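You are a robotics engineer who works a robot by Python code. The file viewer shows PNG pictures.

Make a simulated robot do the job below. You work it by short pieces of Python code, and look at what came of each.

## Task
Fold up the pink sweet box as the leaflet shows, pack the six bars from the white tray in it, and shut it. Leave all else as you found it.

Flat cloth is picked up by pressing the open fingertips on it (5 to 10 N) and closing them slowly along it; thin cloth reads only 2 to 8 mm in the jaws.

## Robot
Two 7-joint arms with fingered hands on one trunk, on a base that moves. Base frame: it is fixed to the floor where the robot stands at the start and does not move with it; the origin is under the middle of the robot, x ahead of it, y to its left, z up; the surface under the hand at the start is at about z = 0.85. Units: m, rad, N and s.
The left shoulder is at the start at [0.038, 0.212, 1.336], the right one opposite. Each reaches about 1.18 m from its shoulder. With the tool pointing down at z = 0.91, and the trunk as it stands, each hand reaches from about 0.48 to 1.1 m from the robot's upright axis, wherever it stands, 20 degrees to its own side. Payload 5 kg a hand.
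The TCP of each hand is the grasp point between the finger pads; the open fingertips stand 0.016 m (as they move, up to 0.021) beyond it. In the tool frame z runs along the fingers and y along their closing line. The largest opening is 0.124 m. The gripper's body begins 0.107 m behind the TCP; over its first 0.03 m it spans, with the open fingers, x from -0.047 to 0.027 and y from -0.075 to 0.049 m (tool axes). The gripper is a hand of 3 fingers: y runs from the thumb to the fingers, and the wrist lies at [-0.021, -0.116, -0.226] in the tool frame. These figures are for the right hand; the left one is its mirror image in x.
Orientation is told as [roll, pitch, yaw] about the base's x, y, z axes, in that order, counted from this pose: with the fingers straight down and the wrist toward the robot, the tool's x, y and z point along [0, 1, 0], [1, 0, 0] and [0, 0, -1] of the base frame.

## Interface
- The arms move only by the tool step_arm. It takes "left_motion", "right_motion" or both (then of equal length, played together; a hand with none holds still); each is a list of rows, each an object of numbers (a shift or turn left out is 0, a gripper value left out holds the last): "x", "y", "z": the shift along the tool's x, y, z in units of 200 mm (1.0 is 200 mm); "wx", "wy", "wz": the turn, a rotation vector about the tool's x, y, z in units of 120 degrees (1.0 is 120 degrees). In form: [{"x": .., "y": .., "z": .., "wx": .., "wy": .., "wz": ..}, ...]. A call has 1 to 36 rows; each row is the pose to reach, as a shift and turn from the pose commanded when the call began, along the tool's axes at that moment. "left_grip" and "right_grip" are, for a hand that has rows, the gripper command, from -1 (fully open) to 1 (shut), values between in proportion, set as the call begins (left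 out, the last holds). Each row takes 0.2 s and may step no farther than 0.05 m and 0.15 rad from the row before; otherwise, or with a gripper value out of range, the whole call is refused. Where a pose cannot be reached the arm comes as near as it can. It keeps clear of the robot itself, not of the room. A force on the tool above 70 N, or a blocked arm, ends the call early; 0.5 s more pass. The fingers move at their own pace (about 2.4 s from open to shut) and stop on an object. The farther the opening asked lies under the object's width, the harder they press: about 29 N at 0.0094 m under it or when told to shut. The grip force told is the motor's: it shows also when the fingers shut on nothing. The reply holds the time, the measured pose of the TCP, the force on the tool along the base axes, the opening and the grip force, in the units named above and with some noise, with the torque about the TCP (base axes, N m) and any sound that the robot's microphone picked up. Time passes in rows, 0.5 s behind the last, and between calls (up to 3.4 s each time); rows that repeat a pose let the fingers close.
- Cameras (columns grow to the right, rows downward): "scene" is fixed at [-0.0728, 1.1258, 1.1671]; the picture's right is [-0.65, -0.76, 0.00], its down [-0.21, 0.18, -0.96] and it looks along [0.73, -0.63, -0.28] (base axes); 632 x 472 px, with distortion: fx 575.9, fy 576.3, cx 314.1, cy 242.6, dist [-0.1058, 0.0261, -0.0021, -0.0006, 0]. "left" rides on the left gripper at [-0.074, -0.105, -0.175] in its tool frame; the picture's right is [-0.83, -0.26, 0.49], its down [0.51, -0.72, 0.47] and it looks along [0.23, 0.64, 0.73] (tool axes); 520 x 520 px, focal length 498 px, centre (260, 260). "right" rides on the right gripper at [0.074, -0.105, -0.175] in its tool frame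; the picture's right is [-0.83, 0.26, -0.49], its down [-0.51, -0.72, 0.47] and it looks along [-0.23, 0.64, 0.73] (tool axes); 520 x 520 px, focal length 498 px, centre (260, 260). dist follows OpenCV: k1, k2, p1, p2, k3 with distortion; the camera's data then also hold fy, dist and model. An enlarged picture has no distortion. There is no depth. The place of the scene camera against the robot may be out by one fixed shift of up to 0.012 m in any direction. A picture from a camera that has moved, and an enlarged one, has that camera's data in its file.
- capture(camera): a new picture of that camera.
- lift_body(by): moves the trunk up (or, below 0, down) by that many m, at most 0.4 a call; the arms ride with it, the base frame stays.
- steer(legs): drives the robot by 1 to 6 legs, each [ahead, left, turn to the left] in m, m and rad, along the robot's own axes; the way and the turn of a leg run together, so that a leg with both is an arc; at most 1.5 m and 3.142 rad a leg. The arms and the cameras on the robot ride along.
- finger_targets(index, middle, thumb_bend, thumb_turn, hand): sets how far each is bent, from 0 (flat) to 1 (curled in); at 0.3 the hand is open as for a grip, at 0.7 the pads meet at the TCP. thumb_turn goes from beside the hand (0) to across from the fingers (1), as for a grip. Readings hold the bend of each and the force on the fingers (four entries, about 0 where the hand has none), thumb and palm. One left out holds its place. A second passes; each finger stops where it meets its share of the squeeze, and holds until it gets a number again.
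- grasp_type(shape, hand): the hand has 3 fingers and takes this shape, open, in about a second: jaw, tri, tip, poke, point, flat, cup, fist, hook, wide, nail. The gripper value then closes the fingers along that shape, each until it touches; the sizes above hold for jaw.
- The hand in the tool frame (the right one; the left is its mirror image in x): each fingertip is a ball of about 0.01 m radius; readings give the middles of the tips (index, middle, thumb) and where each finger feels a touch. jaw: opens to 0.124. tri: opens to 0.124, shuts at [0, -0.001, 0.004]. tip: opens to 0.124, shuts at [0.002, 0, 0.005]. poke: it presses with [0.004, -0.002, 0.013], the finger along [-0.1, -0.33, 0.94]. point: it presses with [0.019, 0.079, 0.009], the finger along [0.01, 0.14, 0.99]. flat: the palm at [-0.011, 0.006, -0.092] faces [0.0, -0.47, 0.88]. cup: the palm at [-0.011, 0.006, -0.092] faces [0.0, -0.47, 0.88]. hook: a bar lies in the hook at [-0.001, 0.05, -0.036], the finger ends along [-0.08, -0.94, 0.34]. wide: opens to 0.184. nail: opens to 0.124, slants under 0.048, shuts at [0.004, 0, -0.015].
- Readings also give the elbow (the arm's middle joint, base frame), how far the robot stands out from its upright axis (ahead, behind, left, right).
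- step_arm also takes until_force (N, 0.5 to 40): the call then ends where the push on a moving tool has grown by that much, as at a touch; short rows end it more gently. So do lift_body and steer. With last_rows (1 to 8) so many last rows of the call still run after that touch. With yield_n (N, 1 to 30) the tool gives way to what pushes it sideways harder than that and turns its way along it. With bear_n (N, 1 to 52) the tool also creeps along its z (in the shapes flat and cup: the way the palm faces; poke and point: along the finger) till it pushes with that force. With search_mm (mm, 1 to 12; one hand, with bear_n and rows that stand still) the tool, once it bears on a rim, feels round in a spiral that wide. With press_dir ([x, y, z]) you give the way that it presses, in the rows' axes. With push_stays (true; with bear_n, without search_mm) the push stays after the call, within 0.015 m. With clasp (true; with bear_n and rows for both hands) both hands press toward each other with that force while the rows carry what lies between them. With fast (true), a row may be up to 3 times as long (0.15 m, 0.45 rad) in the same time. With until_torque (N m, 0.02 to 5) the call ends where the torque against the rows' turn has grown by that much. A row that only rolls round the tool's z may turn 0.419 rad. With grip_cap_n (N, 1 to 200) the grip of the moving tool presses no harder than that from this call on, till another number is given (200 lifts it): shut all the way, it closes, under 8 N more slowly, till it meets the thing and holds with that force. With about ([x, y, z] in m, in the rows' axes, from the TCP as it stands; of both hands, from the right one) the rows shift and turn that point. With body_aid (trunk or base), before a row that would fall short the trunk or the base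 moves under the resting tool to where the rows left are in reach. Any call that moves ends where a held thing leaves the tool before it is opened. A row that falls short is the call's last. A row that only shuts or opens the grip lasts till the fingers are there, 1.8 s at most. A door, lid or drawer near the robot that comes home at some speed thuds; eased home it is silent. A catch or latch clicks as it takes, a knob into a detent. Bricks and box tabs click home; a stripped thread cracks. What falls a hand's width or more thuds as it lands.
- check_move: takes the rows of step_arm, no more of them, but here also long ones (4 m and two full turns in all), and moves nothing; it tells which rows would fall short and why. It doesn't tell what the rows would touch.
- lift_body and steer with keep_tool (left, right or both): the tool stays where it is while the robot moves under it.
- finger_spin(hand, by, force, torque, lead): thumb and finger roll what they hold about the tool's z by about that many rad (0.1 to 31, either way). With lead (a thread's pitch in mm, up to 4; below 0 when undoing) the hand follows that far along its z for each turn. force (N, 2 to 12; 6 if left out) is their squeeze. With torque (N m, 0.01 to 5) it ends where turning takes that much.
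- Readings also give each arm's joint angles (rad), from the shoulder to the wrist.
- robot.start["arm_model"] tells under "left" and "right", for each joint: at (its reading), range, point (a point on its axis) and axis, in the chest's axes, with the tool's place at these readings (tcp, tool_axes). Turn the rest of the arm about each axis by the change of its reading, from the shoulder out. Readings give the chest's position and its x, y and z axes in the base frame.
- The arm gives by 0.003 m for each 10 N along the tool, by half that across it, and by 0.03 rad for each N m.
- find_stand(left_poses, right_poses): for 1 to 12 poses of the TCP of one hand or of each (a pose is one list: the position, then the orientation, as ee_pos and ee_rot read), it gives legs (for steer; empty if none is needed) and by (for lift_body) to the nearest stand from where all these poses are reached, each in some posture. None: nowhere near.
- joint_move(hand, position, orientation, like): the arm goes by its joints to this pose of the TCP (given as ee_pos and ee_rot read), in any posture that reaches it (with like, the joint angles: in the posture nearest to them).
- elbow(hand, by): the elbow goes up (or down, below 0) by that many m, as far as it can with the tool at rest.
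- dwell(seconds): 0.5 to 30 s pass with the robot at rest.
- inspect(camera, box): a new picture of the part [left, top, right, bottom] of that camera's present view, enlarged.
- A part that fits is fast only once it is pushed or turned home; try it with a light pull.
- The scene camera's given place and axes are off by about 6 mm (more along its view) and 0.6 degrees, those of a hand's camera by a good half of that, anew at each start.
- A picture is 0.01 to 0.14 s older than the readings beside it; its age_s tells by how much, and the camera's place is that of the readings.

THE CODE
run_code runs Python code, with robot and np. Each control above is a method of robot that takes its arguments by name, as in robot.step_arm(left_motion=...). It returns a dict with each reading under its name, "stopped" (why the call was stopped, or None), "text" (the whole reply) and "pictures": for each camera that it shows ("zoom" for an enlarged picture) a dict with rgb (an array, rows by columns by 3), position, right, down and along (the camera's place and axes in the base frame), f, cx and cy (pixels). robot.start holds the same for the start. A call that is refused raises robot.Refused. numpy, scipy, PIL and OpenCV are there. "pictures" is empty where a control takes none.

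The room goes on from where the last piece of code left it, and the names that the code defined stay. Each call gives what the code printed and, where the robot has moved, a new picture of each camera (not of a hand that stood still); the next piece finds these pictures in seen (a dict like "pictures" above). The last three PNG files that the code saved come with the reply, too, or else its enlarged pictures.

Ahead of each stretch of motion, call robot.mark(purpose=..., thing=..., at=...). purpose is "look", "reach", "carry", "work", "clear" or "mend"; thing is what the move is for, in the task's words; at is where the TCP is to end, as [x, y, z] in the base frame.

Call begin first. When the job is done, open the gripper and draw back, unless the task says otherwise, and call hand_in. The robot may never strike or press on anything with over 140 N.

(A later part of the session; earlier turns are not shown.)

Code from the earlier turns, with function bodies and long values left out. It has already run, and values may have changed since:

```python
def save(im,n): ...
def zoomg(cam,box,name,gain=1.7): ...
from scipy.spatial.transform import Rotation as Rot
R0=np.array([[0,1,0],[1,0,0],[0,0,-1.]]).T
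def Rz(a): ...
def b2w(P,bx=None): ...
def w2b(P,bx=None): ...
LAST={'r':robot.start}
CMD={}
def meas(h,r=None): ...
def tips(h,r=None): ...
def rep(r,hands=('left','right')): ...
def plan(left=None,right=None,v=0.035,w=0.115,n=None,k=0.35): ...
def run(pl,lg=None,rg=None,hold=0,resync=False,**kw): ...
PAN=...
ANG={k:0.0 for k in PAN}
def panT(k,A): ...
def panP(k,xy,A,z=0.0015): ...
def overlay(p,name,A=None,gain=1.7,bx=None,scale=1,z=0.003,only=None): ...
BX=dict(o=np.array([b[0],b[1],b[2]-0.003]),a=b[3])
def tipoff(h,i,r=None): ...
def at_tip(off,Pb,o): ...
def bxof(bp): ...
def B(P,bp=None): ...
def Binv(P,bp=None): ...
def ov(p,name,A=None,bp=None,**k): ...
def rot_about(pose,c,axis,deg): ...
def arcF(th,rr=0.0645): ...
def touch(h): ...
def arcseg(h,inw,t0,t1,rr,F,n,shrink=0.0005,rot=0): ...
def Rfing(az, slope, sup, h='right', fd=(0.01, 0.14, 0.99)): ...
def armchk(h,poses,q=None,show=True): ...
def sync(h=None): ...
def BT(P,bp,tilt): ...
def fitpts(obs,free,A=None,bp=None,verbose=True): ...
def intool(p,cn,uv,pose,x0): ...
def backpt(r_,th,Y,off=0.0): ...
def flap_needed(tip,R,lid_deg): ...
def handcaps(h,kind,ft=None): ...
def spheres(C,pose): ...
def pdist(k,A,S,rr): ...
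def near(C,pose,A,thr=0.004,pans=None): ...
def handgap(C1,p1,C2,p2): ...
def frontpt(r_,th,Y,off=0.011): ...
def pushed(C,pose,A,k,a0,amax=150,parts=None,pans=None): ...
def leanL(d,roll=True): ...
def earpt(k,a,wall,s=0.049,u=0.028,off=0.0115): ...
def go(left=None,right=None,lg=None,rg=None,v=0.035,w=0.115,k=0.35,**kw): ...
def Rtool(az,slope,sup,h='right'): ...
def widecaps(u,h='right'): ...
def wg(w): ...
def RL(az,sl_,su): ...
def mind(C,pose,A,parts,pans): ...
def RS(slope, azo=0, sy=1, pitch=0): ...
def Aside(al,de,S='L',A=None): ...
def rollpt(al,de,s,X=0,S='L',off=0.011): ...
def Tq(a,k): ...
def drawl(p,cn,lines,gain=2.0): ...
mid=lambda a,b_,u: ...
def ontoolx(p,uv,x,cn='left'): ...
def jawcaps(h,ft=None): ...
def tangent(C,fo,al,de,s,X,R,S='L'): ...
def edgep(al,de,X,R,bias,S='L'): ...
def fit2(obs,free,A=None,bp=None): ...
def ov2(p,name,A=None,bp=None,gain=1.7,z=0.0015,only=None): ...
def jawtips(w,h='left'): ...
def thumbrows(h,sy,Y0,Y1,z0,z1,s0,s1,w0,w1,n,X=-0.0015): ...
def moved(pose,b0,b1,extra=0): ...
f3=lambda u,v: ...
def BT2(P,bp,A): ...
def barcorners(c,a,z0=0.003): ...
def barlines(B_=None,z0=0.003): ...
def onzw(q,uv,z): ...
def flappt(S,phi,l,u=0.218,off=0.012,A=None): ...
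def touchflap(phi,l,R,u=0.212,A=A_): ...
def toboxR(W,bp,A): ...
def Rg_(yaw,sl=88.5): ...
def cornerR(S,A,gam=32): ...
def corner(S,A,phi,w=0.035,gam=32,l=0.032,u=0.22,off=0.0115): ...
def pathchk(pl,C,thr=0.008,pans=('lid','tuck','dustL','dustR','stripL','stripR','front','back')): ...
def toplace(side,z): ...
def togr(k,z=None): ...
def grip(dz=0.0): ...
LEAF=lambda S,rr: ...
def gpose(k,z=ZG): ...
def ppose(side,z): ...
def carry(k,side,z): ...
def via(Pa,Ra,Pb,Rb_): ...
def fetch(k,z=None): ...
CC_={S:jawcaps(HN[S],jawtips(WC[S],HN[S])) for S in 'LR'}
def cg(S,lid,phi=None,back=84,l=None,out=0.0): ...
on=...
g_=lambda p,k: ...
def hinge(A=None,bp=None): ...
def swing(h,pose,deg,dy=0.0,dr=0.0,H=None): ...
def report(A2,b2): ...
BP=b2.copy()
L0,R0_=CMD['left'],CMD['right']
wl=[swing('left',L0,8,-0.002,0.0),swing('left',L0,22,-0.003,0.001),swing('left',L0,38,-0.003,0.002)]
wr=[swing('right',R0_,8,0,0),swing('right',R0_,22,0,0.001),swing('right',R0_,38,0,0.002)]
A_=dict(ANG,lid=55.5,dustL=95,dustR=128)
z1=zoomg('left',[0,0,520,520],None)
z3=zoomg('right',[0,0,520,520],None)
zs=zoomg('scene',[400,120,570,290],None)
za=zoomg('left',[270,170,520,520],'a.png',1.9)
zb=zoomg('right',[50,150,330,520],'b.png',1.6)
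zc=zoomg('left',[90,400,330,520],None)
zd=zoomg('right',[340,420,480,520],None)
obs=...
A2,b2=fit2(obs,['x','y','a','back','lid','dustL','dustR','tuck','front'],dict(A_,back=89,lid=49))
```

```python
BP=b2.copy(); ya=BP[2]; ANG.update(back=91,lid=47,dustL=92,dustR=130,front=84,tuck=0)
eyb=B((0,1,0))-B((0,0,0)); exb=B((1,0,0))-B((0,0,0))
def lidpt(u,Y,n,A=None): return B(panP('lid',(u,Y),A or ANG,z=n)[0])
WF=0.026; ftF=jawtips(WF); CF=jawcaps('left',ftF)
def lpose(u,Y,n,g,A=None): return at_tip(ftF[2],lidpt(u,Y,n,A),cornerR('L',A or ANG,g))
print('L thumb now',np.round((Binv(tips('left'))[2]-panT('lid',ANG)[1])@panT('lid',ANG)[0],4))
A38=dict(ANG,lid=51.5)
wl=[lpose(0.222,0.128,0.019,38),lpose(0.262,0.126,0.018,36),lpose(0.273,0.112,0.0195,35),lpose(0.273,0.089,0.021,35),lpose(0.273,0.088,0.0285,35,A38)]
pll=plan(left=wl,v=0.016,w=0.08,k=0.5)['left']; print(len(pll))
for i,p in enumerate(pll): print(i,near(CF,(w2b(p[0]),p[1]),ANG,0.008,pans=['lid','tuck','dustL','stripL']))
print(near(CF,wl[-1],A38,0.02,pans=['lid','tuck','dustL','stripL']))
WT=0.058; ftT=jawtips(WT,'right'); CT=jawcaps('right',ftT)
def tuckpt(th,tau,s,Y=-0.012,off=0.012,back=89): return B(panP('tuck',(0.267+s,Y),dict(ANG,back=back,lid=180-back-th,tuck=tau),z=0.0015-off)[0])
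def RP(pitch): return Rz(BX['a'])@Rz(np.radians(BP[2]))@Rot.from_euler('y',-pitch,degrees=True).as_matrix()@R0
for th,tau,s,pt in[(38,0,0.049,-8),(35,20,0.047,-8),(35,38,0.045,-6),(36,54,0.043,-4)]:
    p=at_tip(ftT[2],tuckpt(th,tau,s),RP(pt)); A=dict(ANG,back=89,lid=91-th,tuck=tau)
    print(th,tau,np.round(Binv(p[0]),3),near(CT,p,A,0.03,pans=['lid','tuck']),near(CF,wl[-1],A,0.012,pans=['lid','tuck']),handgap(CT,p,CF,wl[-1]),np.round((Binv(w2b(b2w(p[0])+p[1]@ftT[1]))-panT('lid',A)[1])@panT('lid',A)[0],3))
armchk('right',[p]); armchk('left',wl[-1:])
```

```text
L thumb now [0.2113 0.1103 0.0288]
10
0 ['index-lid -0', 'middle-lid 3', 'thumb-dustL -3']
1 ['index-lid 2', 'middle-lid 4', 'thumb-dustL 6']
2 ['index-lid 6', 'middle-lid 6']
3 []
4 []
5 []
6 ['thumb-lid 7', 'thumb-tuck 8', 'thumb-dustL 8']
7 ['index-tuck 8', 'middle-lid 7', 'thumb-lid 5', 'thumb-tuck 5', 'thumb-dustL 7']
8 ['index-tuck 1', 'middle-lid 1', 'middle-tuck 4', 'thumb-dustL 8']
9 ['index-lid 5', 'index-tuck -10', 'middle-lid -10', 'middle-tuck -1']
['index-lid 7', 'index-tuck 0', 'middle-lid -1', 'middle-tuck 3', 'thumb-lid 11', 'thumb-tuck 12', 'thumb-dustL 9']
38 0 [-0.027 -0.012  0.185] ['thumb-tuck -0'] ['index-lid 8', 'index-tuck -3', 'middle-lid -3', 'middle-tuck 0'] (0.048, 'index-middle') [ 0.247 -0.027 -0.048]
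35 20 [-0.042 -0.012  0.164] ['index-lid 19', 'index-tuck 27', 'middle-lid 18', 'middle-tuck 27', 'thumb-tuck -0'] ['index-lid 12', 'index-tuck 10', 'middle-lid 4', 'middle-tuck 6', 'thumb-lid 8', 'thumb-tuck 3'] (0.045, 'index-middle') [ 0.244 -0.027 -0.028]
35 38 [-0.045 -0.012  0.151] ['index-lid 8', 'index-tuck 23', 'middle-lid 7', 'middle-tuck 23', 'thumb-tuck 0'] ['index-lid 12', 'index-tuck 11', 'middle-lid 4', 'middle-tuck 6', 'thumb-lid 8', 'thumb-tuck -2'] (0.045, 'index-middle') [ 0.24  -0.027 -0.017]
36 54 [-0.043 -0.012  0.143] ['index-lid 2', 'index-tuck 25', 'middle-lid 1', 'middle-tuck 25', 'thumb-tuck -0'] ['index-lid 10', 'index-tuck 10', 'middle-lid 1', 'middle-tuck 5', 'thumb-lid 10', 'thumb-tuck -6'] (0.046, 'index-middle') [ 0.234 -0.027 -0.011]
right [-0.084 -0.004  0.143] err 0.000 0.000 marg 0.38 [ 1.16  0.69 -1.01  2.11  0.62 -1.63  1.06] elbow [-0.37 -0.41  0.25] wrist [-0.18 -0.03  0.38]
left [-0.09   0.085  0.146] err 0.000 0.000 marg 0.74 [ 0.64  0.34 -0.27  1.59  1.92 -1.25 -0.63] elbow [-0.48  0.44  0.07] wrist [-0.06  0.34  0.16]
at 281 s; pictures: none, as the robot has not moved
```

```python
import inspect as _i, time
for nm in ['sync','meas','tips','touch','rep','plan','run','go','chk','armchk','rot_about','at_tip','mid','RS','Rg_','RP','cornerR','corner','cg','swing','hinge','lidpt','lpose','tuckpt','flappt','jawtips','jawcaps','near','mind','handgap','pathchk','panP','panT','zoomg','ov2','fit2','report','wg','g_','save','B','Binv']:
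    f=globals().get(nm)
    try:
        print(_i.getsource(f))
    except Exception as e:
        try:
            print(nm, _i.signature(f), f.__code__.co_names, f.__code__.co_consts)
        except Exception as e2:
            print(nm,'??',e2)
print(ANG,BP,WF,WT)
```

```text
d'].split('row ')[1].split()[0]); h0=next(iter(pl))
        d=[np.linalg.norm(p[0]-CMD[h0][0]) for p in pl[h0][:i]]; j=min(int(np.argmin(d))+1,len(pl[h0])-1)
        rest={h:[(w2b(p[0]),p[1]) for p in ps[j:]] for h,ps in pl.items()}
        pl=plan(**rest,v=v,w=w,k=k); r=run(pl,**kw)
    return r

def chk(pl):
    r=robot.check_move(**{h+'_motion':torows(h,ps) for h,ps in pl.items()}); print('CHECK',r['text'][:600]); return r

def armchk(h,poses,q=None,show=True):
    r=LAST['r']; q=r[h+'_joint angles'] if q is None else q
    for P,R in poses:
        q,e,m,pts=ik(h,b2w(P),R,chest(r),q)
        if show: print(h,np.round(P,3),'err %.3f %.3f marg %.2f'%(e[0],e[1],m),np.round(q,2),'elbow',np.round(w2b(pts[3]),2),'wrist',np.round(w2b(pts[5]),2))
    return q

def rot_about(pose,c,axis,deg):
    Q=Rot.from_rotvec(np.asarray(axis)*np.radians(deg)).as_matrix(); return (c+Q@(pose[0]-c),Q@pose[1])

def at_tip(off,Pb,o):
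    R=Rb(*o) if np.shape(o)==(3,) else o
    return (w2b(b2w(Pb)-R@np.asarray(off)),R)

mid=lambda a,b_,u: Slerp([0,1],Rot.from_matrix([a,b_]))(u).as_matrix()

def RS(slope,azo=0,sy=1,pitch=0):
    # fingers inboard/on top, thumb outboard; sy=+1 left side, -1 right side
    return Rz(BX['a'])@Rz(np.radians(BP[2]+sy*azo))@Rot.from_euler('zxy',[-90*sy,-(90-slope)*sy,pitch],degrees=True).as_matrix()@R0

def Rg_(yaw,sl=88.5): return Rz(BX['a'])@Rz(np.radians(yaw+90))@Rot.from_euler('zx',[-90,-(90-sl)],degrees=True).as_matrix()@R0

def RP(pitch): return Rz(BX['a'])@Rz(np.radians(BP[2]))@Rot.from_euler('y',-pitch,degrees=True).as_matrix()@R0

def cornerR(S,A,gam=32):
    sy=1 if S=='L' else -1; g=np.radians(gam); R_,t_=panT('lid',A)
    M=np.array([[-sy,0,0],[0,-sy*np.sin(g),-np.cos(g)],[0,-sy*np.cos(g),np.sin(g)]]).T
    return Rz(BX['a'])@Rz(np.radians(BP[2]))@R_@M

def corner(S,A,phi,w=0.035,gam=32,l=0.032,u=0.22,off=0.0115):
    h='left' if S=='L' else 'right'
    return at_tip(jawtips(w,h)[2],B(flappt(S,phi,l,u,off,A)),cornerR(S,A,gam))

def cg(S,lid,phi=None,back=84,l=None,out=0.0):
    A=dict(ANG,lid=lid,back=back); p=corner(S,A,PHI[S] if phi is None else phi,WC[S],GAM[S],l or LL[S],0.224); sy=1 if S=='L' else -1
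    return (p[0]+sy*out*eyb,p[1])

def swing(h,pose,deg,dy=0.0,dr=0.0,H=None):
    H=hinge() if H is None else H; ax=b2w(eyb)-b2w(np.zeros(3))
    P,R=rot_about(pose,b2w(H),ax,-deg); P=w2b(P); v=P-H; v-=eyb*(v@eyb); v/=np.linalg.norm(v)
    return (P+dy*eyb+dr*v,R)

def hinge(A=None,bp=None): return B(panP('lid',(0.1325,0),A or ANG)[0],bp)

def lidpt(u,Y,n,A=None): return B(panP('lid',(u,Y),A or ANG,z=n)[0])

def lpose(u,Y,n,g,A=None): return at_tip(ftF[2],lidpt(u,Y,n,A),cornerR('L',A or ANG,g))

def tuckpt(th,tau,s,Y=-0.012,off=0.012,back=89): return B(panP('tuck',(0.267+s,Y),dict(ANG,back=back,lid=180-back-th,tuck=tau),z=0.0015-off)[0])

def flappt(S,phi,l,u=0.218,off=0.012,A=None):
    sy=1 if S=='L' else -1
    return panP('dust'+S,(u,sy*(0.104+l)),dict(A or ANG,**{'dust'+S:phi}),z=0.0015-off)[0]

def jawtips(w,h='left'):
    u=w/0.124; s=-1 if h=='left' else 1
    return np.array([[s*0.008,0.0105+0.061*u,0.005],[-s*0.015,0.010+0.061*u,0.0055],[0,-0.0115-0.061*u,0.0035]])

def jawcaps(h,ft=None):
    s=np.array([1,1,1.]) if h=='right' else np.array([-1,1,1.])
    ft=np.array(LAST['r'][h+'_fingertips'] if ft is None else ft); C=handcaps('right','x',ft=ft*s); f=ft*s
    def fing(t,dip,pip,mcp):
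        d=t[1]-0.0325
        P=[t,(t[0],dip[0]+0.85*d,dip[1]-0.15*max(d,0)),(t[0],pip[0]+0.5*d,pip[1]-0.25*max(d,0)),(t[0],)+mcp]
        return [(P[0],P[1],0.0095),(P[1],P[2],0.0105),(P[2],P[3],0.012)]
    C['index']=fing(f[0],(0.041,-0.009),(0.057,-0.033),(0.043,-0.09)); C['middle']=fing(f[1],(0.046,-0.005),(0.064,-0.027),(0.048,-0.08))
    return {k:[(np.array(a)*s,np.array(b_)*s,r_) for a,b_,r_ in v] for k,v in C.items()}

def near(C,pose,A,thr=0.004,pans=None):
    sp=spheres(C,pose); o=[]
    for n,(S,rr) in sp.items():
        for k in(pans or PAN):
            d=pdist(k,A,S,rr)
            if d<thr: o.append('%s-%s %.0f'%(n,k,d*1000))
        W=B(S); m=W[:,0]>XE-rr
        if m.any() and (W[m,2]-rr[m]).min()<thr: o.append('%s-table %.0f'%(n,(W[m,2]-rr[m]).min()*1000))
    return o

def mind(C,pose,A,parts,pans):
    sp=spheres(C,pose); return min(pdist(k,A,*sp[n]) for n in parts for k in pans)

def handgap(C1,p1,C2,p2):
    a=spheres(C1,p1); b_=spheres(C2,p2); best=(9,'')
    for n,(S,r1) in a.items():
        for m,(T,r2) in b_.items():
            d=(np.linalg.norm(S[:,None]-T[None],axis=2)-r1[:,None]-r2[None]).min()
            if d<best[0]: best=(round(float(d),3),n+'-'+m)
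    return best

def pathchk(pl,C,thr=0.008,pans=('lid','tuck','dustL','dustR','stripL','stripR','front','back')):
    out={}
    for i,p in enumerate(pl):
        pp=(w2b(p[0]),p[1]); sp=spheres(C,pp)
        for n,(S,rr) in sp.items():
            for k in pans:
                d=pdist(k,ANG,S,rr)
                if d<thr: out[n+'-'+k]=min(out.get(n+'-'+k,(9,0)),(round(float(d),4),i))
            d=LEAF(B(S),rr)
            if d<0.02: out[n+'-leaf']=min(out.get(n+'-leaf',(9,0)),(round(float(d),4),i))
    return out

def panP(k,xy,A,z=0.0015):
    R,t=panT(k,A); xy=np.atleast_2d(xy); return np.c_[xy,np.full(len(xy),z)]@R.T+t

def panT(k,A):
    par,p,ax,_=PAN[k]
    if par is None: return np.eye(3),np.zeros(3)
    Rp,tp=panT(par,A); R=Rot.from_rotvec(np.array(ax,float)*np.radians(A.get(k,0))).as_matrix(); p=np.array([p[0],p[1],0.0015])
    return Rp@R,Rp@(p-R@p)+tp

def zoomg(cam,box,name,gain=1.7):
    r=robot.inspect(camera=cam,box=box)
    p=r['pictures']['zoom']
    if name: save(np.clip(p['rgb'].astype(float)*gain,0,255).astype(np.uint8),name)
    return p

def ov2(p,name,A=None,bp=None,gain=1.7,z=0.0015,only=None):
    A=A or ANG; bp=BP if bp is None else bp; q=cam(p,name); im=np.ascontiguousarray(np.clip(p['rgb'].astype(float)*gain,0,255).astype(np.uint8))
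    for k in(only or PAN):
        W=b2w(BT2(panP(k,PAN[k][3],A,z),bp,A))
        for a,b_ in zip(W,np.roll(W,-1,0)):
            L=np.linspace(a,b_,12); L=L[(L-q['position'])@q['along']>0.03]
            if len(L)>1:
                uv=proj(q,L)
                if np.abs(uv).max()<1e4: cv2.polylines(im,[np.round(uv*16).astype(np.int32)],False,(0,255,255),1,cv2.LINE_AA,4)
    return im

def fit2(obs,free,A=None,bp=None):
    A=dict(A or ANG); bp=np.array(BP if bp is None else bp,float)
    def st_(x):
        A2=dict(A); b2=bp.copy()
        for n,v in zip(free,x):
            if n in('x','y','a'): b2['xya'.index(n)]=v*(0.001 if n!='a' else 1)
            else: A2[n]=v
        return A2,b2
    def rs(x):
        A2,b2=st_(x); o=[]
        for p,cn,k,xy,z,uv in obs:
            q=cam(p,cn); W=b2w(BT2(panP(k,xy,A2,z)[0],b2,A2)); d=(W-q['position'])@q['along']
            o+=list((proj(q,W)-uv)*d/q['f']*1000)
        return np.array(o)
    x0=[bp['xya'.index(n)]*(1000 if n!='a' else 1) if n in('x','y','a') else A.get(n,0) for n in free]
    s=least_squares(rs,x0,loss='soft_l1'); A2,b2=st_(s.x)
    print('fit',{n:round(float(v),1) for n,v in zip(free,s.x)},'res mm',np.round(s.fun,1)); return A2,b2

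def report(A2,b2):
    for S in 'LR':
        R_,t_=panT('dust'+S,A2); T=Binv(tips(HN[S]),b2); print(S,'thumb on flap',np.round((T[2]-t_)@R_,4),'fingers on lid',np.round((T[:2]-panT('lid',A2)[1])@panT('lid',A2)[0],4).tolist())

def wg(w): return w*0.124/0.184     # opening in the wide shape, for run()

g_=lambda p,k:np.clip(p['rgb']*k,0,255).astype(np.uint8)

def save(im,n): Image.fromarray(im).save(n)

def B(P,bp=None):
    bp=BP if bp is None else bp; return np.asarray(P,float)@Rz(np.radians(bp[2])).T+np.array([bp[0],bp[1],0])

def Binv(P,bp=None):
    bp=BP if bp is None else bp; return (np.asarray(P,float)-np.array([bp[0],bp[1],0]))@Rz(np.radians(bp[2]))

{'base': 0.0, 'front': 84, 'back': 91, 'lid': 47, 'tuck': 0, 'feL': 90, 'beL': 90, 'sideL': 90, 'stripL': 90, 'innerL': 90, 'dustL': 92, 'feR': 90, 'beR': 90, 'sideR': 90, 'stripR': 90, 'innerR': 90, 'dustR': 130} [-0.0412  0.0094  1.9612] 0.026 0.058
at 281 s; pictures: none, as the robot has not moved
```

```python
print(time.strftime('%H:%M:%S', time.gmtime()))
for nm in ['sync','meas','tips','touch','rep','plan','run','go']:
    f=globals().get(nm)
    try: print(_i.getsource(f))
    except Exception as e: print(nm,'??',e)
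print(PAN)
print('wl',[(np.round(p[0],4).tolist()) for p in wl]); print(len(pll['left']))
print('ftF',ftF,'ftT',ftT)
for c in ['scene','left','right']:
    p=robot.capture(camera=c)['pictures'][c]
    save(np.ascontiguousarray(g_(p,1.4)),c+'_now.png')
```

```text
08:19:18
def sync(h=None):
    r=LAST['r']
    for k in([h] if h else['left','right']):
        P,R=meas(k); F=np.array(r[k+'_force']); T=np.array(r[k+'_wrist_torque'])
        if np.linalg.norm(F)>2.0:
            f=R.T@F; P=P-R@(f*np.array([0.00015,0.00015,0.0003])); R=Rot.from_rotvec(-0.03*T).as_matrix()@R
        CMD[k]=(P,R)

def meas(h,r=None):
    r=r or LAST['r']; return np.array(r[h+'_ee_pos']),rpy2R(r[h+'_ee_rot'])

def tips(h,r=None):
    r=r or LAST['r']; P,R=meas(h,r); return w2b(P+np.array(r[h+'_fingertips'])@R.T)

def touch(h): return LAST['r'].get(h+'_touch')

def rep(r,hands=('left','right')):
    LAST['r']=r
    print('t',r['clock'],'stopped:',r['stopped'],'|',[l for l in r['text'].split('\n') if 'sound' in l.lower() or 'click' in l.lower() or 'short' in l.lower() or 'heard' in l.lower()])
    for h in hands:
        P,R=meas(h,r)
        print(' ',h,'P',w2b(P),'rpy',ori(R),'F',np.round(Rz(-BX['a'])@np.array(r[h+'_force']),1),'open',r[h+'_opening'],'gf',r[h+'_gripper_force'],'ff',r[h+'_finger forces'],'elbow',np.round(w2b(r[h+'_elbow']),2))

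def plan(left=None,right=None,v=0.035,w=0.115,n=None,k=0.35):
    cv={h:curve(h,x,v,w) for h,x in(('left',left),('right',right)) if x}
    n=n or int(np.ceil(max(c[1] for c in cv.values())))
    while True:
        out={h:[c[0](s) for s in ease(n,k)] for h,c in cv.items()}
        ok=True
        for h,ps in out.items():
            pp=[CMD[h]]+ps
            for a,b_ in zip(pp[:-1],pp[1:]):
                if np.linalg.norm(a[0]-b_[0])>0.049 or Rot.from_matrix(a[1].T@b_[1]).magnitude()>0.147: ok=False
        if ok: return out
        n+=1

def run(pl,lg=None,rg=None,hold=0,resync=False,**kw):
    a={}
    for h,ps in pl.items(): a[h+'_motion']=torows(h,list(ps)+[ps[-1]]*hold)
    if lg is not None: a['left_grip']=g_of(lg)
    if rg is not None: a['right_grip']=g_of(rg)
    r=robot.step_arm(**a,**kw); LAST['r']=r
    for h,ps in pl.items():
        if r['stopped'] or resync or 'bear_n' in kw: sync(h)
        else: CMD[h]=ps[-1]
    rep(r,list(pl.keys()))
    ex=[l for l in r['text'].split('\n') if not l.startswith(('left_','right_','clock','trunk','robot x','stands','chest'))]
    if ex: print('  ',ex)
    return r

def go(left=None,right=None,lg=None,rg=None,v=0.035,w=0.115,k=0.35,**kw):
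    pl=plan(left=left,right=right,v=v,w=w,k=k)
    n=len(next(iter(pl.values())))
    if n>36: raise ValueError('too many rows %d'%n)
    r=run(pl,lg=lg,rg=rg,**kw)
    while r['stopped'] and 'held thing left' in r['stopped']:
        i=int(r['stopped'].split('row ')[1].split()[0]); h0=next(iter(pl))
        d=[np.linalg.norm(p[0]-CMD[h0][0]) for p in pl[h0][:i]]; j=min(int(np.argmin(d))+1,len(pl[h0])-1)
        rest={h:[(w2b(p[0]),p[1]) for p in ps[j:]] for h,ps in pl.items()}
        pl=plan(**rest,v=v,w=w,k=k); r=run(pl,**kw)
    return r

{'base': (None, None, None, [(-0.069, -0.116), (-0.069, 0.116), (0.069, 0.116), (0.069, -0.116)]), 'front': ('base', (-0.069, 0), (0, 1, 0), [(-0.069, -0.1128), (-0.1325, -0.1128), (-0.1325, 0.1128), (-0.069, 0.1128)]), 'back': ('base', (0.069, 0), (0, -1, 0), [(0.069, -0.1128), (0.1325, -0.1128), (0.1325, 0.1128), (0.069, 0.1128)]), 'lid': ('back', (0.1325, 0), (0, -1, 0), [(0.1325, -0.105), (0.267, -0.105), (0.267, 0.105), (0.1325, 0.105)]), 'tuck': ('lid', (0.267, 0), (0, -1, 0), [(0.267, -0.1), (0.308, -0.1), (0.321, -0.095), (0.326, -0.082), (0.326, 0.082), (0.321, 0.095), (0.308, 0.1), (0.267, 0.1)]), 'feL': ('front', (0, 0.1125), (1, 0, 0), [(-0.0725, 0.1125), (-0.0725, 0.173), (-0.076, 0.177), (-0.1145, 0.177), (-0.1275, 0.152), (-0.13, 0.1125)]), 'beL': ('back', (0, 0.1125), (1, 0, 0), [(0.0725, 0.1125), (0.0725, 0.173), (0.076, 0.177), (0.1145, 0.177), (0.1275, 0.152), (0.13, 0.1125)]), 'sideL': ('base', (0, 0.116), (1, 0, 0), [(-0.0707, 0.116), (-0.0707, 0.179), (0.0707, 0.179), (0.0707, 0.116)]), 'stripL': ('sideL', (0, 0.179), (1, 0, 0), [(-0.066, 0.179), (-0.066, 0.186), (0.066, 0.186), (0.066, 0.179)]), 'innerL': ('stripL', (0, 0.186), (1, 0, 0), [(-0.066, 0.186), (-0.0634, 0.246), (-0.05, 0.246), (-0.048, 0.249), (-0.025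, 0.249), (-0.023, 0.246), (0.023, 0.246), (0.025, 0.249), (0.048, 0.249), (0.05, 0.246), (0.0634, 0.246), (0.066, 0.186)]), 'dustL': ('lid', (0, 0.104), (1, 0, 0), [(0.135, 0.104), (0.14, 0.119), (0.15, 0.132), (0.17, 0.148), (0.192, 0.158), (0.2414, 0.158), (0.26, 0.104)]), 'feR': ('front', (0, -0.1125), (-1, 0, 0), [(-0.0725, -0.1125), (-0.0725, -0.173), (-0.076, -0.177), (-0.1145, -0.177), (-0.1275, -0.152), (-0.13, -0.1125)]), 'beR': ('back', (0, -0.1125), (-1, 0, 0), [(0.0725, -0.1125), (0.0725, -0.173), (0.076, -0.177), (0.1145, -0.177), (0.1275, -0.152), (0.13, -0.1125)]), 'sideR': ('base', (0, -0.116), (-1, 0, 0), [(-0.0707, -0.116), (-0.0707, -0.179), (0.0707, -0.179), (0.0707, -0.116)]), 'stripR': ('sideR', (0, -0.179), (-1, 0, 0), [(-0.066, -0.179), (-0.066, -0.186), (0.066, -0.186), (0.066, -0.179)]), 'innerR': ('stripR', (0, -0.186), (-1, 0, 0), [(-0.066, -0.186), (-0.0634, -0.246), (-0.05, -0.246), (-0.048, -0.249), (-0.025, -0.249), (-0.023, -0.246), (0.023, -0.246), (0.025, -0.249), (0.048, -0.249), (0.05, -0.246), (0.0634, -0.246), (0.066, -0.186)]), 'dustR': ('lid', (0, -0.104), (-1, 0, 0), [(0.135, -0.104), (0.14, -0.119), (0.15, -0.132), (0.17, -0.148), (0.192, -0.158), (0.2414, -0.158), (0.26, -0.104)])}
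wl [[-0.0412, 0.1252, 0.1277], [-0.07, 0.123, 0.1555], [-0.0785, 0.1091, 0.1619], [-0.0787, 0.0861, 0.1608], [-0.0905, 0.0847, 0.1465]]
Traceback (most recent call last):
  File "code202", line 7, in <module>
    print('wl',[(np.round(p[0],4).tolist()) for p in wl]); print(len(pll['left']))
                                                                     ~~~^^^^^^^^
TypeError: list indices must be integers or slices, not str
at 281 s; pictures: none, as the robot has not moved
```

```python
print(len(pll)); print('ftF',ftF,'ftT',ftT)
PIC={}
for c in ['scene','left','right']:
    p=robot.capture(camera=c)['pictures'][c]; PIC[c]=p
    save(ov2(p,c,gain=1.4,only=['lid','tuck','front','stripL','stripR']) if c!='scene' else np.ascontiguousarray(g_(p,1.4)),c+'_now.png')
rep(LAST['r']); print(touch('left'),touch('right')); print(tips('left'),tips('right'))
print({h:w2b(CMD[h][0]) for h in CMD})
```

```text
10
ftF [[-0.008   0.0233  0.005 ]
 [ 0.015   0.0228  0.0055]
 [ 0.     -0.0243  0.0035]] ftT [[ 0.008   0.039   0.005 ]
 [-0.015   0.0385  0.0055]
 [ 0.     -0.04    0.0035]]
t 280.6 stopped: None | []
  left P [-0.0395  0.0988  0.1204] rpy [-47.6  27.5 -87. ] F [-0.1  1.6  1.3] open 0.0467 gf 0.1 ff [0.1, 0.0, 0.1, 0.0, 2.3, 0.0] elbow [-0.42  0.48  0.13]
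  right P [-0.0386 -0.0695  0.1136] rpy [52.4 32.7 93.2] F [-0.4 -1.1  3. ] open 0.0365 gf 5.0 ff [3.7, 0.1, 0.0, 0.1, 2.0, 0.0] elbow [-0.43 -0.29  0.11]
[None, None, [0.0007, -0.0271, 0.0103]] [[0.01, 0.0221, 0.0094], None, [-0.0014, -0.0171, 0.0057]]
[[-0.0363  0.0722  0.1427]
 [-0.0144  0.0739  0.1303]
 [-0.0538  0.1193  0.0974]] [[-0.0368 -0.0498  0.1357]
 [-0.017  -0.0495  0.1223]
 [-0.0495 -0.0832  0.094 ]]
{'left': array([-0.0419,  0.1   ,  0.1211]), 'right': array([-0.0386, -0.0673,  0.1152])}
at 281 s; pictures: scene_now.png, left_now.png, right_now.png
```

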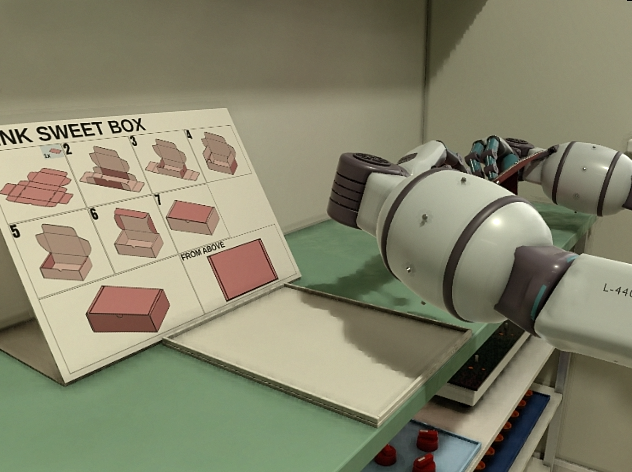

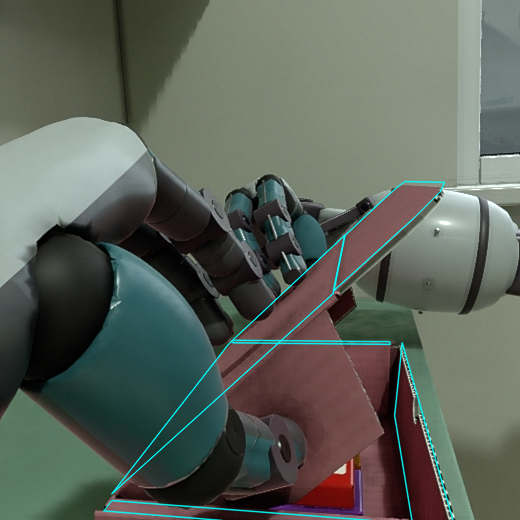

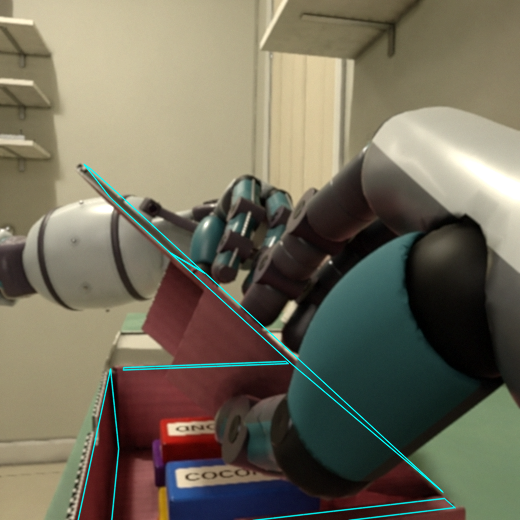

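```python
pll=plan(left=wl,v=0.018,w=0.08)
n=len(pll['left']); print(n)
for i,p in enumerate(pll['left']):
    w_=max(WF,0.0467-0.05*max(0,0.2*(i+1)-0.0))
    C=jawcaps('left',jawtips(w_,'left'))
    pp=(w2b(p[0]),p[1])
    print(i,np.round(pp[0],4),round(w_,3),near(C,pp,ANG,0.003),handgap(C,pp,jawcaps('right'),(w2b(meas('right')[0]),meas('right')[1])))
armchk('left',wl)
for p in wl:
    T=Binv(w2b(b2w(p[0])+ftF@p[1].T)); R_,t_=panT('lid',ANG); print(np.round((T-t_)@R_,4).tolist())
```

```text
9
0 [-0.0415  0.1096  0.1215] 0.037 ['thumb-dustL 2'] (0.113, 'middle-middle')
1 [-0.0413  0.1192  0.1233] 0.027 [] (0.127, 'middle-middle')
2 [-0.0412  0.1249  0.1266] 0.026 [] (0.134, 'middle-middle')
3 [-0.0476  0.125   0.1354] 0.026 [] (0.135, 'middle-middle')
4 [-0.0655  0.1237  0.1518] 0.026 [] (0.138, 'middle-index')
5 [-0.0775  0.1137  0.1612] 0.026 [] (0.131, 'middle-index')
6 [-0.0786  0.0934  0.1615] 0.026 [] (0.112, 'middle-index')
7 [-0.0804  0.0854  0.1585] 0.026 [] (0.104, 'middle-index')
8 [-0.0905  0.0847  0.1465] 0.026 ['index-tuck -10', 'middle-lid -10', 'middle-tuck -1'] (0.103, 'middle-index')
left [-0.041  0.125  0.128] err 0.000 0.000 marg 0.65 [ 0.76  0.35 -0.27  1.38  1.95 -1.36 -0.64] elbow [-0.44  0.45  0.1 ] wrist [-0.    0.38  0.15]
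left [-0.07   0.123  0.156] err 0.000 0.000 marg 0.68 [ 0.68  0.35 -0.22  1.52  1.93 -1.33 -0.56] elbow [-0.46  0.45  0.08] wrist [-0.04  0.37  0.17]
left [-0.079  0.109  0.162] err 0.000 0.000 marg 0.71 [ 0.66  0.33 -0.21  1.57  1.92 -1.3  -0.54] elbow [-0.47  0.44  0.08] wrist [-0.05  0.36  0.17]
left [-0.079  0.086  0.161] err 0.000 0.000 marg 0.71 [ 0.67  0.31 -0.24  1.57  1.9  -1.27 -0.53] elbow [-0.47  0.43  0.07] wrist [-0.05  0.34  0.17]
left [-0.09   0.085  0.146] err 0.000 0.000 marg 0.71 [ 0.63  0.31 -0.24  1.59  1.9  -1.27 -0.62] elbow [-0.48  0.43  0.07] wrist [-0.06  0.34  0.16]
[[0.23, 0.0975, -0.0176], [0.207, 0.0974, -0.0169], [0.222, 0.128, 0.019]]
[[0.27, 0.0968, -0.0196], [0.247, 0.0967, -0.0189], [0.262, 0.126, 0.018]]
[[0.281, 0.0835, -0.0186], [0.258, 0.0834, -0.0179], [0.273, 0.112, 0.0195]]
[[0.281, 0.0605, -0.0171], [0.258, 0.0604, -0.0164], [0.273, 0.089, 0.021]]
[[0.2814, 0.0595, 0.0021], [0.2584, 0.0594, 0.001], [0.2704, 0.088, 0.0394]]
at 281 s; pictures: none, as the robot has not moved
```

```python
robot.mark(purpose="reach",thing="lid of the pink sweet box (root of the tuck)",at=[float(x) for x in b2w(wl[-1][0])])
r=run(pll,lg=WF)
rep(r); print(touch('left'),touch('right'))
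for c in ['left','right']:
    p=robot.capture(camera=c)['pictures'][c]; PIC[c]=p
    save(ov2(p,c,A=dict(ANG,lid=52),gain=1.4,only=['lid','tuck','front','stripL','stripR']),c+'_now.png')
```

```text
t 282.9 stopped: None | []
  left P [-0.0894  0.0848  0.1481] rpy [-56.4  35.3 -87.2] F [-0.5  0.9  1.9] open 0.0277 gf 0.0 ff [1.3, 0.5, 0.0, 0.0, 0.0, 0.1] elbow [-0.47  0.48  0.09]
   ["left joints allow a turn about the tool's z of: [2.269, -3.491]"]
t 282.9 stopped: None | []
  left P [-0.0894  0.0848  0.1481] rpy [-56.4  35.3 -87.2] F [-0.5  0.9  1.9] open 0.0277 gf 0.0 ff [1.3, 0.5, 0.0, 0.0, 0.0, 0.1] elbow [-0.47  0.48  0.09]
  right P [-0.0376 -0.0701  0.1118] rpy [52.4 32.7 93.1] F [-0.3  0.3  0.4] open 0.0328 gf 1.9 ff [0.9, 0.0, 0.0, 0.1, 1.7, 0.0] elbow [-0.43 -0.29  0.1 ]
[[-0.0088, 0.0153, 0.0108], [0.0127, 0.017, 0.0119], None] [[0.0104, 0.0191, 0.0104], None, [-0.0014, -0.0166, 0.0055]]
at 283 s; pictures: scene, right, left, left_now.png, right_now.png
```

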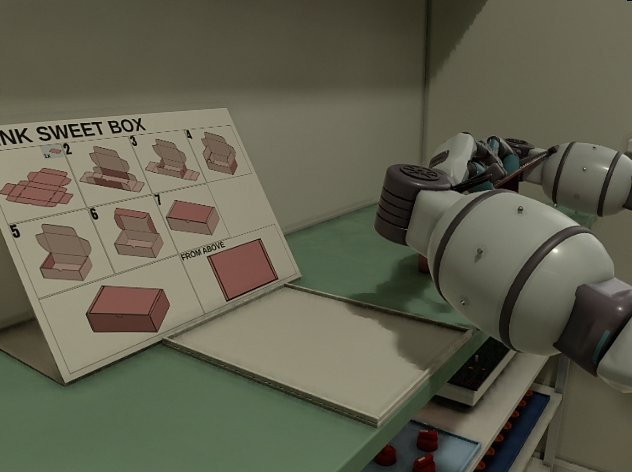

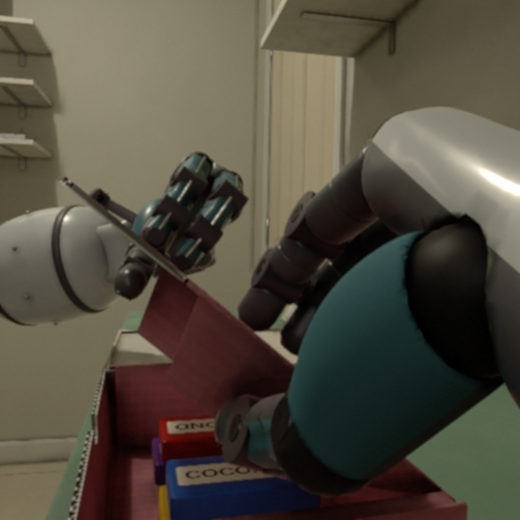

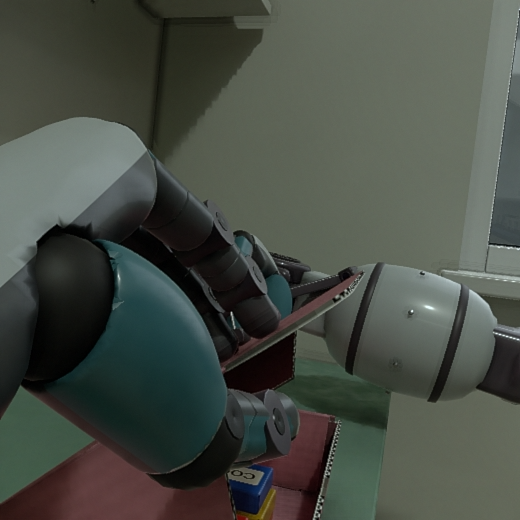

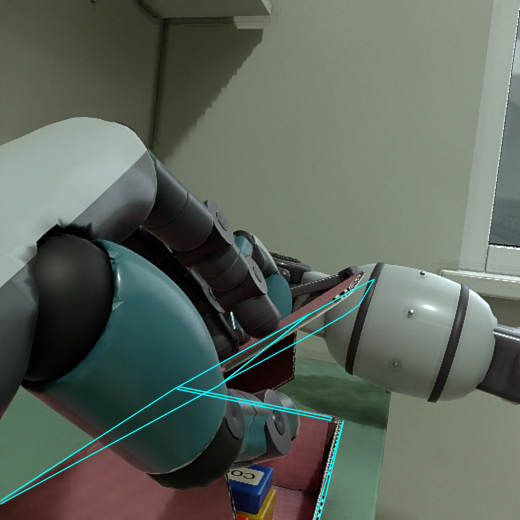

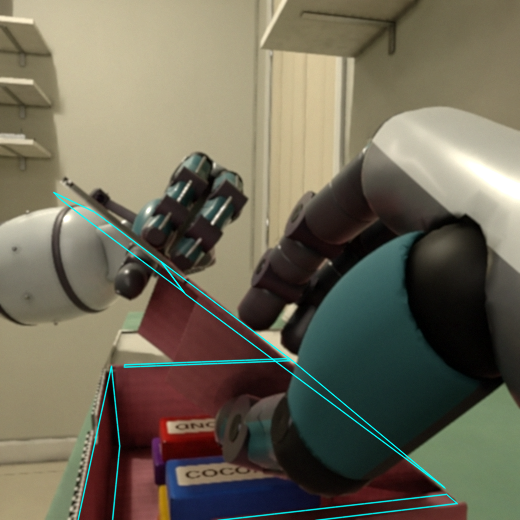

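```python
ANG.update(lid=49.5)
R_,t_=panT('lid',ANG)
print('L tips on lid',np.round((Binv(tips('left'))-t_)@R_,4).tolist())
print('R tips on lid',np.round((Binv(tips('right'))-t_)@R_,4).tolist())
CL=jawcaps('left'); pL=(w2b(meas('left')[0]),meas('left')[1])
for th in (39,37,35,33,31):
    print(th,[round(float(mind(CL,pL,dict(ANG,back=89,lid=180-89-th,tuck=t),['thumb'],['tuck','lid'])),4) for t in (0,20,38,54,70)])
p0=(w2b(CMD['right'][0]),CMD['right'][1]); up=np.array([0,0,1.])
pT0=at_tip(ftT[2],tuckpt(39.5,0,0.049,off=0.022),RP(-8))
w1=(p0[0]-0.036*eyb+0.008*up,p0[1])
w2=(p0[0]-0.062*eyb+0.05*up-0.012*exb,mid(p0[1],pT0[1],0.12))
w3=(pT0[0]-0.07*eyb+0.022*up+0.012*exb,mid(p0[1],pT0[1],0.55))
w4=(pT0[0]-0.012*eyb+0.010*up,mid(p0[1],pT0[1],0.95))
wr=[w1,w2,w3,w4,pT0]
plr=plan(right=wr,v=0.028,w=0.125); print(len(plr['right']))
for i,p in enumerate(plr['right']):
    w_=min(WT,0.033+0.05*0.2*(i+1))
    C=jawcaps('right',jawtips(w_,'right')); pp=(w2b(p[0]),p[1])
    print(i,np.round(pp[0],4),round(w_,3),near(C,pp,dict(ANG,dustR=100 if i>1 else 130),0.008),handgap(C,pp,CL,pL))
armchk('right',wr)
```

```text
L tips on lid [[0.2815, 0.0601, -0.0068], [0.2573, 0.0601, -0.0072], [0.2724, 0.0882, 0.0299]]
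R tips on lid [[0.2261, -0.0607, -0.0072], [0.2018, -0.0619, -0.0111], [0.2103, -0.0929, 0.0303]]
39 [0.0134, 0.0099, 0.004, -0.0024, -0.0098]
37 [0.009, 0.005, -0.0003, -0.0059, -0.0105]
35 [0.0041, 0.0002, -0.0043, -0.0094, -0.0099]
33 [-0.0008, -0.0044, -0.0086, -0.0105, -0.0076]
31 [-0.0054, -0.0091, -0.0105, -0.009, -0.0056]
15
0 [-0.0375 -0.0888  0.118 ] 0.043 ['index-lid 8'] (0.118, 'index-middle')
1 [-0.0378 -0.1074  0.126 ] 0.053 [] (0.132, 'index-middle')
2 [-0.045  -0.1244  0.1496] 0.058 [] (0.145, 'index-middle')
3 [-0.0485 -0.1293  0.1699] 0.058 [] (0.151, 'index-middle')
4 [-0.0478 -0.1237  0.1848] 0.058 [] (0.147, 'index-middle')
5 [-0.0465 -0.1125  0.1986] 0.058 [] (0.137, 'index-middle')
6 [-0.0451 -0.0979  0.2098] 0.058 [] (0.125, 'index-middle')
7 [-0.044  -0.0827  0.2169] 0.058 [] (0.113, 'index-middle')
8 [-0.0438 -0.0698  0.2186] 0.058 [] (0.103, 'index-middle')
9 [-0.0459 -0.0588  0.2178] 0.058 [] (0.094, 'index-middle')
10 [-0.0495 -0.0483  0.2162] 0.058 [] (0.085, 'index-middle')
11 [-0.0533 -0.0378  0.2136] 0.058 [] (0.077, 'index-middle')
12 [-0.0562 -0.027   0.2104] 0.058 [] (0.068, 'index-middle')
13 [-0.0577 -0.0159  0.2068] 0.058 [] (0.059, 'index-middle')
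14 [-0.0581 -0.0032  0.1966] 0.058 [] (0.049, 'index-middle')
right [-0.037 -0.103  0.123] err 0.000 0.000 marg 0.41 [ 0.81  0.46 -0.21  1.21  2.08 -1.6  -0.93] elbow [-0.43 -0.34  0.13] wrist [ 0.01 -0.35  0.15]
right [-0.049 -0.13   0.165] err 0.000 0.000 marg 0.55 [ 0.75  0.57 -0.17  1.44  2.   -1.46 -0.72] elbow [-0.47 -0.38  0.14] wrist [-0.03 -0.38  0.22]
right [-0.044 -0.073  0.219] err 0.000 0.000 marg 0.59 [ 0.91  0.84 -0.52  1.92  1.37 -1.09  0.22] elbow [-0.46 -0.48  0.24] wrist [-0.11 -0.25  0.39]
right [-0.058 -0.015  0.207] err 0.000 0.000 marg 0.47 [ 1.5   0.79 -1.24  2.05  0.94 -1.45  1.1 ] elbow [-0.34 -0.45  0.37] wrist [-0.14 -0.06  0.44]
right [-0.058 -0.003  0.197] err 0.000 0.000 marg 0.49 [ 1.68  0.76 -1.47  2.03  0.97 -1.44  1.24] elbow [-0.31 -0.44  0.42] wrist [-0.14 -0.03  0.44]
at 283 s; pictures: none, as the robot has not moved
```

```python
def AT(th,tau,back=89): return dict(ANG,back=back,lid=180-back-th,tuck=tau,dustR=95)
def lidn(P,A): R_,t_=panT('lid',A); return (Binv(P)-t_)@R_
eu=B(panP('lid',(0.3,0),ANG)[0])-B(panP('lid',(0.2,0),ANG)[0]); eu/=np.linalg.norm(eu)
pL0=(w2b(CMD['left'][0]),CMD['left'][1])
def Lp(du,dy,p=pL): return (p[0]+du*eu+dy*eyb,p[1])
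for du,dy in[(0,0),(-0.005,0.004),(-0.006,0.010),(-0.006,0.016),(-0.006,0.022),(-0.006,0.028)]:
    row=[]
    for tau in (0,20,38,54,66,80,100):
        ths=np.arange(44,20,-0.5); d=[mind(CL,Lp(du,dy),AT(t,tau),['thumb'],['tuck','lid']) for t in ths]
        k=[t for t,x in zip(ths,d) if x<0]; row.append(k[0] if k else None)
    print(du,dy,row,'flap',[round(float(mind(CL,Lp(du,dy),AT(t,40),['thumb'],['dustL'])),4) for t in(38,34,31)])
CR=jawcaps('right',ftT)
def Rfold(th,tau,s,gap=0.002,pmin=-8,back=89):
    A=AT(th,tau,back); P=tuckpt(th,tau,s,back=back)
    for pt in np.arange(pmin,40,0.5):
        p=at_tip(ftT[2],P,RP(pt)); F=w2b(b2w(p[0])+ftT[:2]@p[1].T)
        if -lidn(F,A)[:,2].max()-0.010>=gap: break
    return p,pt,lidn(F,A)[0]
for th,tau,s in[(39,0,.049),(35,15,.047),(35,38,.044),(35.5,54,.042),(36,66,.040),(36,80,.038),(35,95,.036),(33,106,.034),(27,108,.034),(21,104,.034),(18,100,.034)]:
    p,pt,f=Rfold(th,tau,s); A=AT(th,tau)
    print(th,tau,s,'pitch',pt,np.round(p[0],4),'fing',np.round(f,3),near(CR,p,A,0.006),'tip',np.round(panP('tuck',(0.326,0),A)[0],4),handgap(CR,p,CL,pL))
print('front top',panP('front',(-0.1325,0),ANG,z=0.003))
```

```text
0 0 [np.float64(33.0), np.float64(34.5), np.float64(37.0), np.float64(40.0), np.float64(44.0), np.float64(44.0), np.float64(44.0)] flap [0.011, 0.0089, 0.0068]
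-0.005 0.004 [np.float64(32.5), np.float64(33.5), np.float64(35.0), np.float64(37.5), np.float64(41.0), np.float64(44.0), np.float64(44.0)] flap [0.0066, 0.0046, 0.0027]
-0.006 0.01 [np.float64(32.0), np.float64(33.0), np.float64(34.5), np.float64(36.5), np.float64(40.0), np.float64(44.0), np.float64(44.0)] flap [0.0061, 0.0043, 0.0024]
-0.006 0.016 [np.float64(31.5), np.float64(32.5), np.float64(34.0), np.float64(36.0), np.float64(39.5), np.float64(44.0), np.float64(44.0)] flap [0.0064, 0.0047, 0.003]
-0.006 0.022 [np.float64(31.0), np.float64(31.0), np.float64(31.0), np.float64(31.5), np.float64(34.0), np.float64(39.0), np.float64(31.0)] flap [0.0073, 0.0055, 0.0039]
-0.006 0.028 [None, None, None, None, None, None, None] flap [0.0099, 0.0083, 0.0068]
39 0 0.049 pitch -8.0 [-0.0656 -0.0035  0.1877] fing [ 0.247 -0.004 -0.05 ] ['thumb-tuck 0'] tip [-0.0803  0.      0.1868] (0.048, 'index-middle')
35 15 0.047 pitch -8.0 [-0.0808 -0.004   0.1674] fing [ 0.244 -0.004 -0.032] ['thumb-tuck -0'] tip [-0.0955  0.      0.1623] (0.045, 'index-middle')
35 38 0.044 pitch -8.0 [-0.0853 -0.0041  0.1497] fing [ 0.238 -0.004 -0.015] ['index-lid 6', 'middle-lid 5', 'thumb-tuck 0'] tip [-0.099  0.     0.139] (0.045, 'index-middle')
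35.5 54 0.042 pitch -3.0 [-0.0836 -0.0041  0.1425] fing [ 0.234 -0.004 -0.013] ['index-lid 3', 'middle-lid 3', 'thumb-tuck -0'] tip [-0.0953  0.      0.1244] (0.046, 'index-middle')
36 66 0.04 pitch 1.0 [-0.0801 -0.004   0.1386] fing [ 0.23  -0.004 -0.013] ['index-lid 4', 'middle-lid 3', 'thumb-tuck -0'] tip [-0.0898  0.      0.1145] (0.046, 'index-middle')
36 80 0.038 pitch 4.0 [-0.0754 -0.0038  0.1326] fing [ 0.224 -0.004 -0.013] ['index-lid 3', 'middle-lid 3', 'thumb-tuck -0'] tip [-0.0811  0.      0.1031] (0.046, 'index-middle')
35 95 0.036 pitch 6.5 [-0.0698 -0.0036  0.125 ] fing [ 0.216 -0.004 -0.013] ['index-lid 3', 'middle-lid 3', 'thumb-tuck 0'] tip [-0.0696  0.      0.091 ] (0.046, 'index-middle')
33 106 0.034 pitch 7.5 [-0.0656 -0.0035  0.1179] fing [ 0.208 -0.004 -0.013] ['index-lid 3', 'middle-lid 3', 'thumb-tuck -0'] tip [-0.0599  0.      0.0818] (0.046, 'index-middle')
27 108 0.034 pitch 14.0 [-0.0697 -0.0036  0.1074] fing [ 0.207 -0.004 -0.013] ['index-lid 4', 'middle-lid 3', 'thumb-tuck -0'] tip [-0.059   0.      0.0678] (0.044, 'index-middle')
21 104 0.034 pitch 19.5 [-0.0757 -0.0038  0.0976] fing [ 0.209 -0.004 -0.013] ['index-lid 3', 'middle-lid 3', 'thumb-front 6', 'thumb-tuck 0'] tip [-0.0626  0.      0.0546] (0.042, 'index-middle')
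18 100 0.034 pitch 22.5 [-0.0795 -0.0039  0.0931] fing [ 0.212 -0.004 -0.013] ['index-lid 4', 'middle-lid 3', 'thumb-front -1', 'thumb-tuck 0'] tip [-0.066   0.      0.0481] (0.041, 'index-middle')
front top [[-0.0741  0.      0.0648]]
at 283 s; pictures: none, as the robot has not moved
```

```python
armchk('right',[Rfold(*a)[0] for a in[(39,0,.049),(35.5,54,.042),(35,95,.036),(27,108,.034),(21,104,.034)]],q=armchk('right',wr,show=False))
robot.mark(purpose="reach",thing="tuck of the pink sweet box's lid",at=[float(x) for x in b2w(pT0[0])])
r=go(right=wr,rg=wg(WT),v=0.028,w=0.125)
rep(r); print(touch('left'),touch('right')); print(np.array(r['right_fingertips']))
for c in ['left','right']:
    p=robot.capture(camera=c)['pictures'][c]; PIC[c]=p
    save(ov2(p,c,gain=1.5,only=['lid','tuck','front','stripL','stripR']),c+'_now.png')
```

```text
right [-0.066 -0.003  0.188] err 0.000 0.000 marg 0.47 [ 1.7   0.77 -1.52  2.04  0.97 -1.41  1.27] elbow [-0.31 -0.44  0.43] wrist [-0.15 -0.03  0.43]
right [-0.084 -0.004  0.143] err 0.000 0.000 marg 0.39 [ 1.58  0.79 -1.51  2.12  0.76 -1.4   1.34] elbow [-0.33 -0.45  0.39] wrist [-0.19 -0.03  0.37]
right [-0.07  -0.004  0.125] err 0.000 0.000 marg 0.36 [ 1.43  0.8  -1.44  2.15  0.49 -1.39  1.36] elbow [-0.35 -0.45  0.34] wrist [-0.21 -0.03  0.34]
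right [-0.07  -0.004  0.107] err 0.000 0.000 marg 0.33 [ 1.26  0.8  -1.35  2.18  0.25 -1.38  1.35] elbow [-0.38 -0.45  0.29] wrist [-0.24 -0.03  0.3 ]
right [-0.076 -0.004  0.098] err 0.000 0.000 marg 0.31 [ 1.1   0.79 -1.25  2.21  0.07 -1.37  1.31] elbow [-0.41 -0.45  0.25] wrist [-0.26 -0.03  0.27]
t 286.4 stopped: None | []
  right P [-0.0596 -0.0049  0.1941] rpy [-0.3  8.   1.9] F [-1.5 -0.3 -0.4] open 0.0572 gf 0.0 ff [0.0, 0.0, 0.1, 0.0, 0.0, 0.1] elbow [-0.36 -0.34  0.19]
   ["right joints allow a turn about the tool's z of: [1.92, -4.014]"]
t 286.4 stopped: None | []
  left P [-0.0888  0.0853  0.1472] rpy [-56.2  35.5 -87.3] F [0.4 0.5 0.7] open 0.0271 gf 0.1 ff [0.7, 0.2, 0.1, 0.1, 0.0, 0.1] elbow [-0.47  0.48  0.09]
  right P [-0.0596 -0.0049  0.1941] rpy [-0.3  8.   1.9] F [-1.5 -0.3 -0.4] open 0.0572 gf 0.0 ff [0.0, 0.0, 0.1, 0.0, 0.0, 0.1] elbow [-0.36 -0.34  0.19]
[[-0.009, 0.016, 0.0103], None, None] None
[[ 0.0096  0.0376  0.0051]
 [-0.0152  0.0382  0.0042]
 [-0.0004 -0.04    0.0032]]
at 286 s; pictures: scene, right, left_now.png, right_now.png
```

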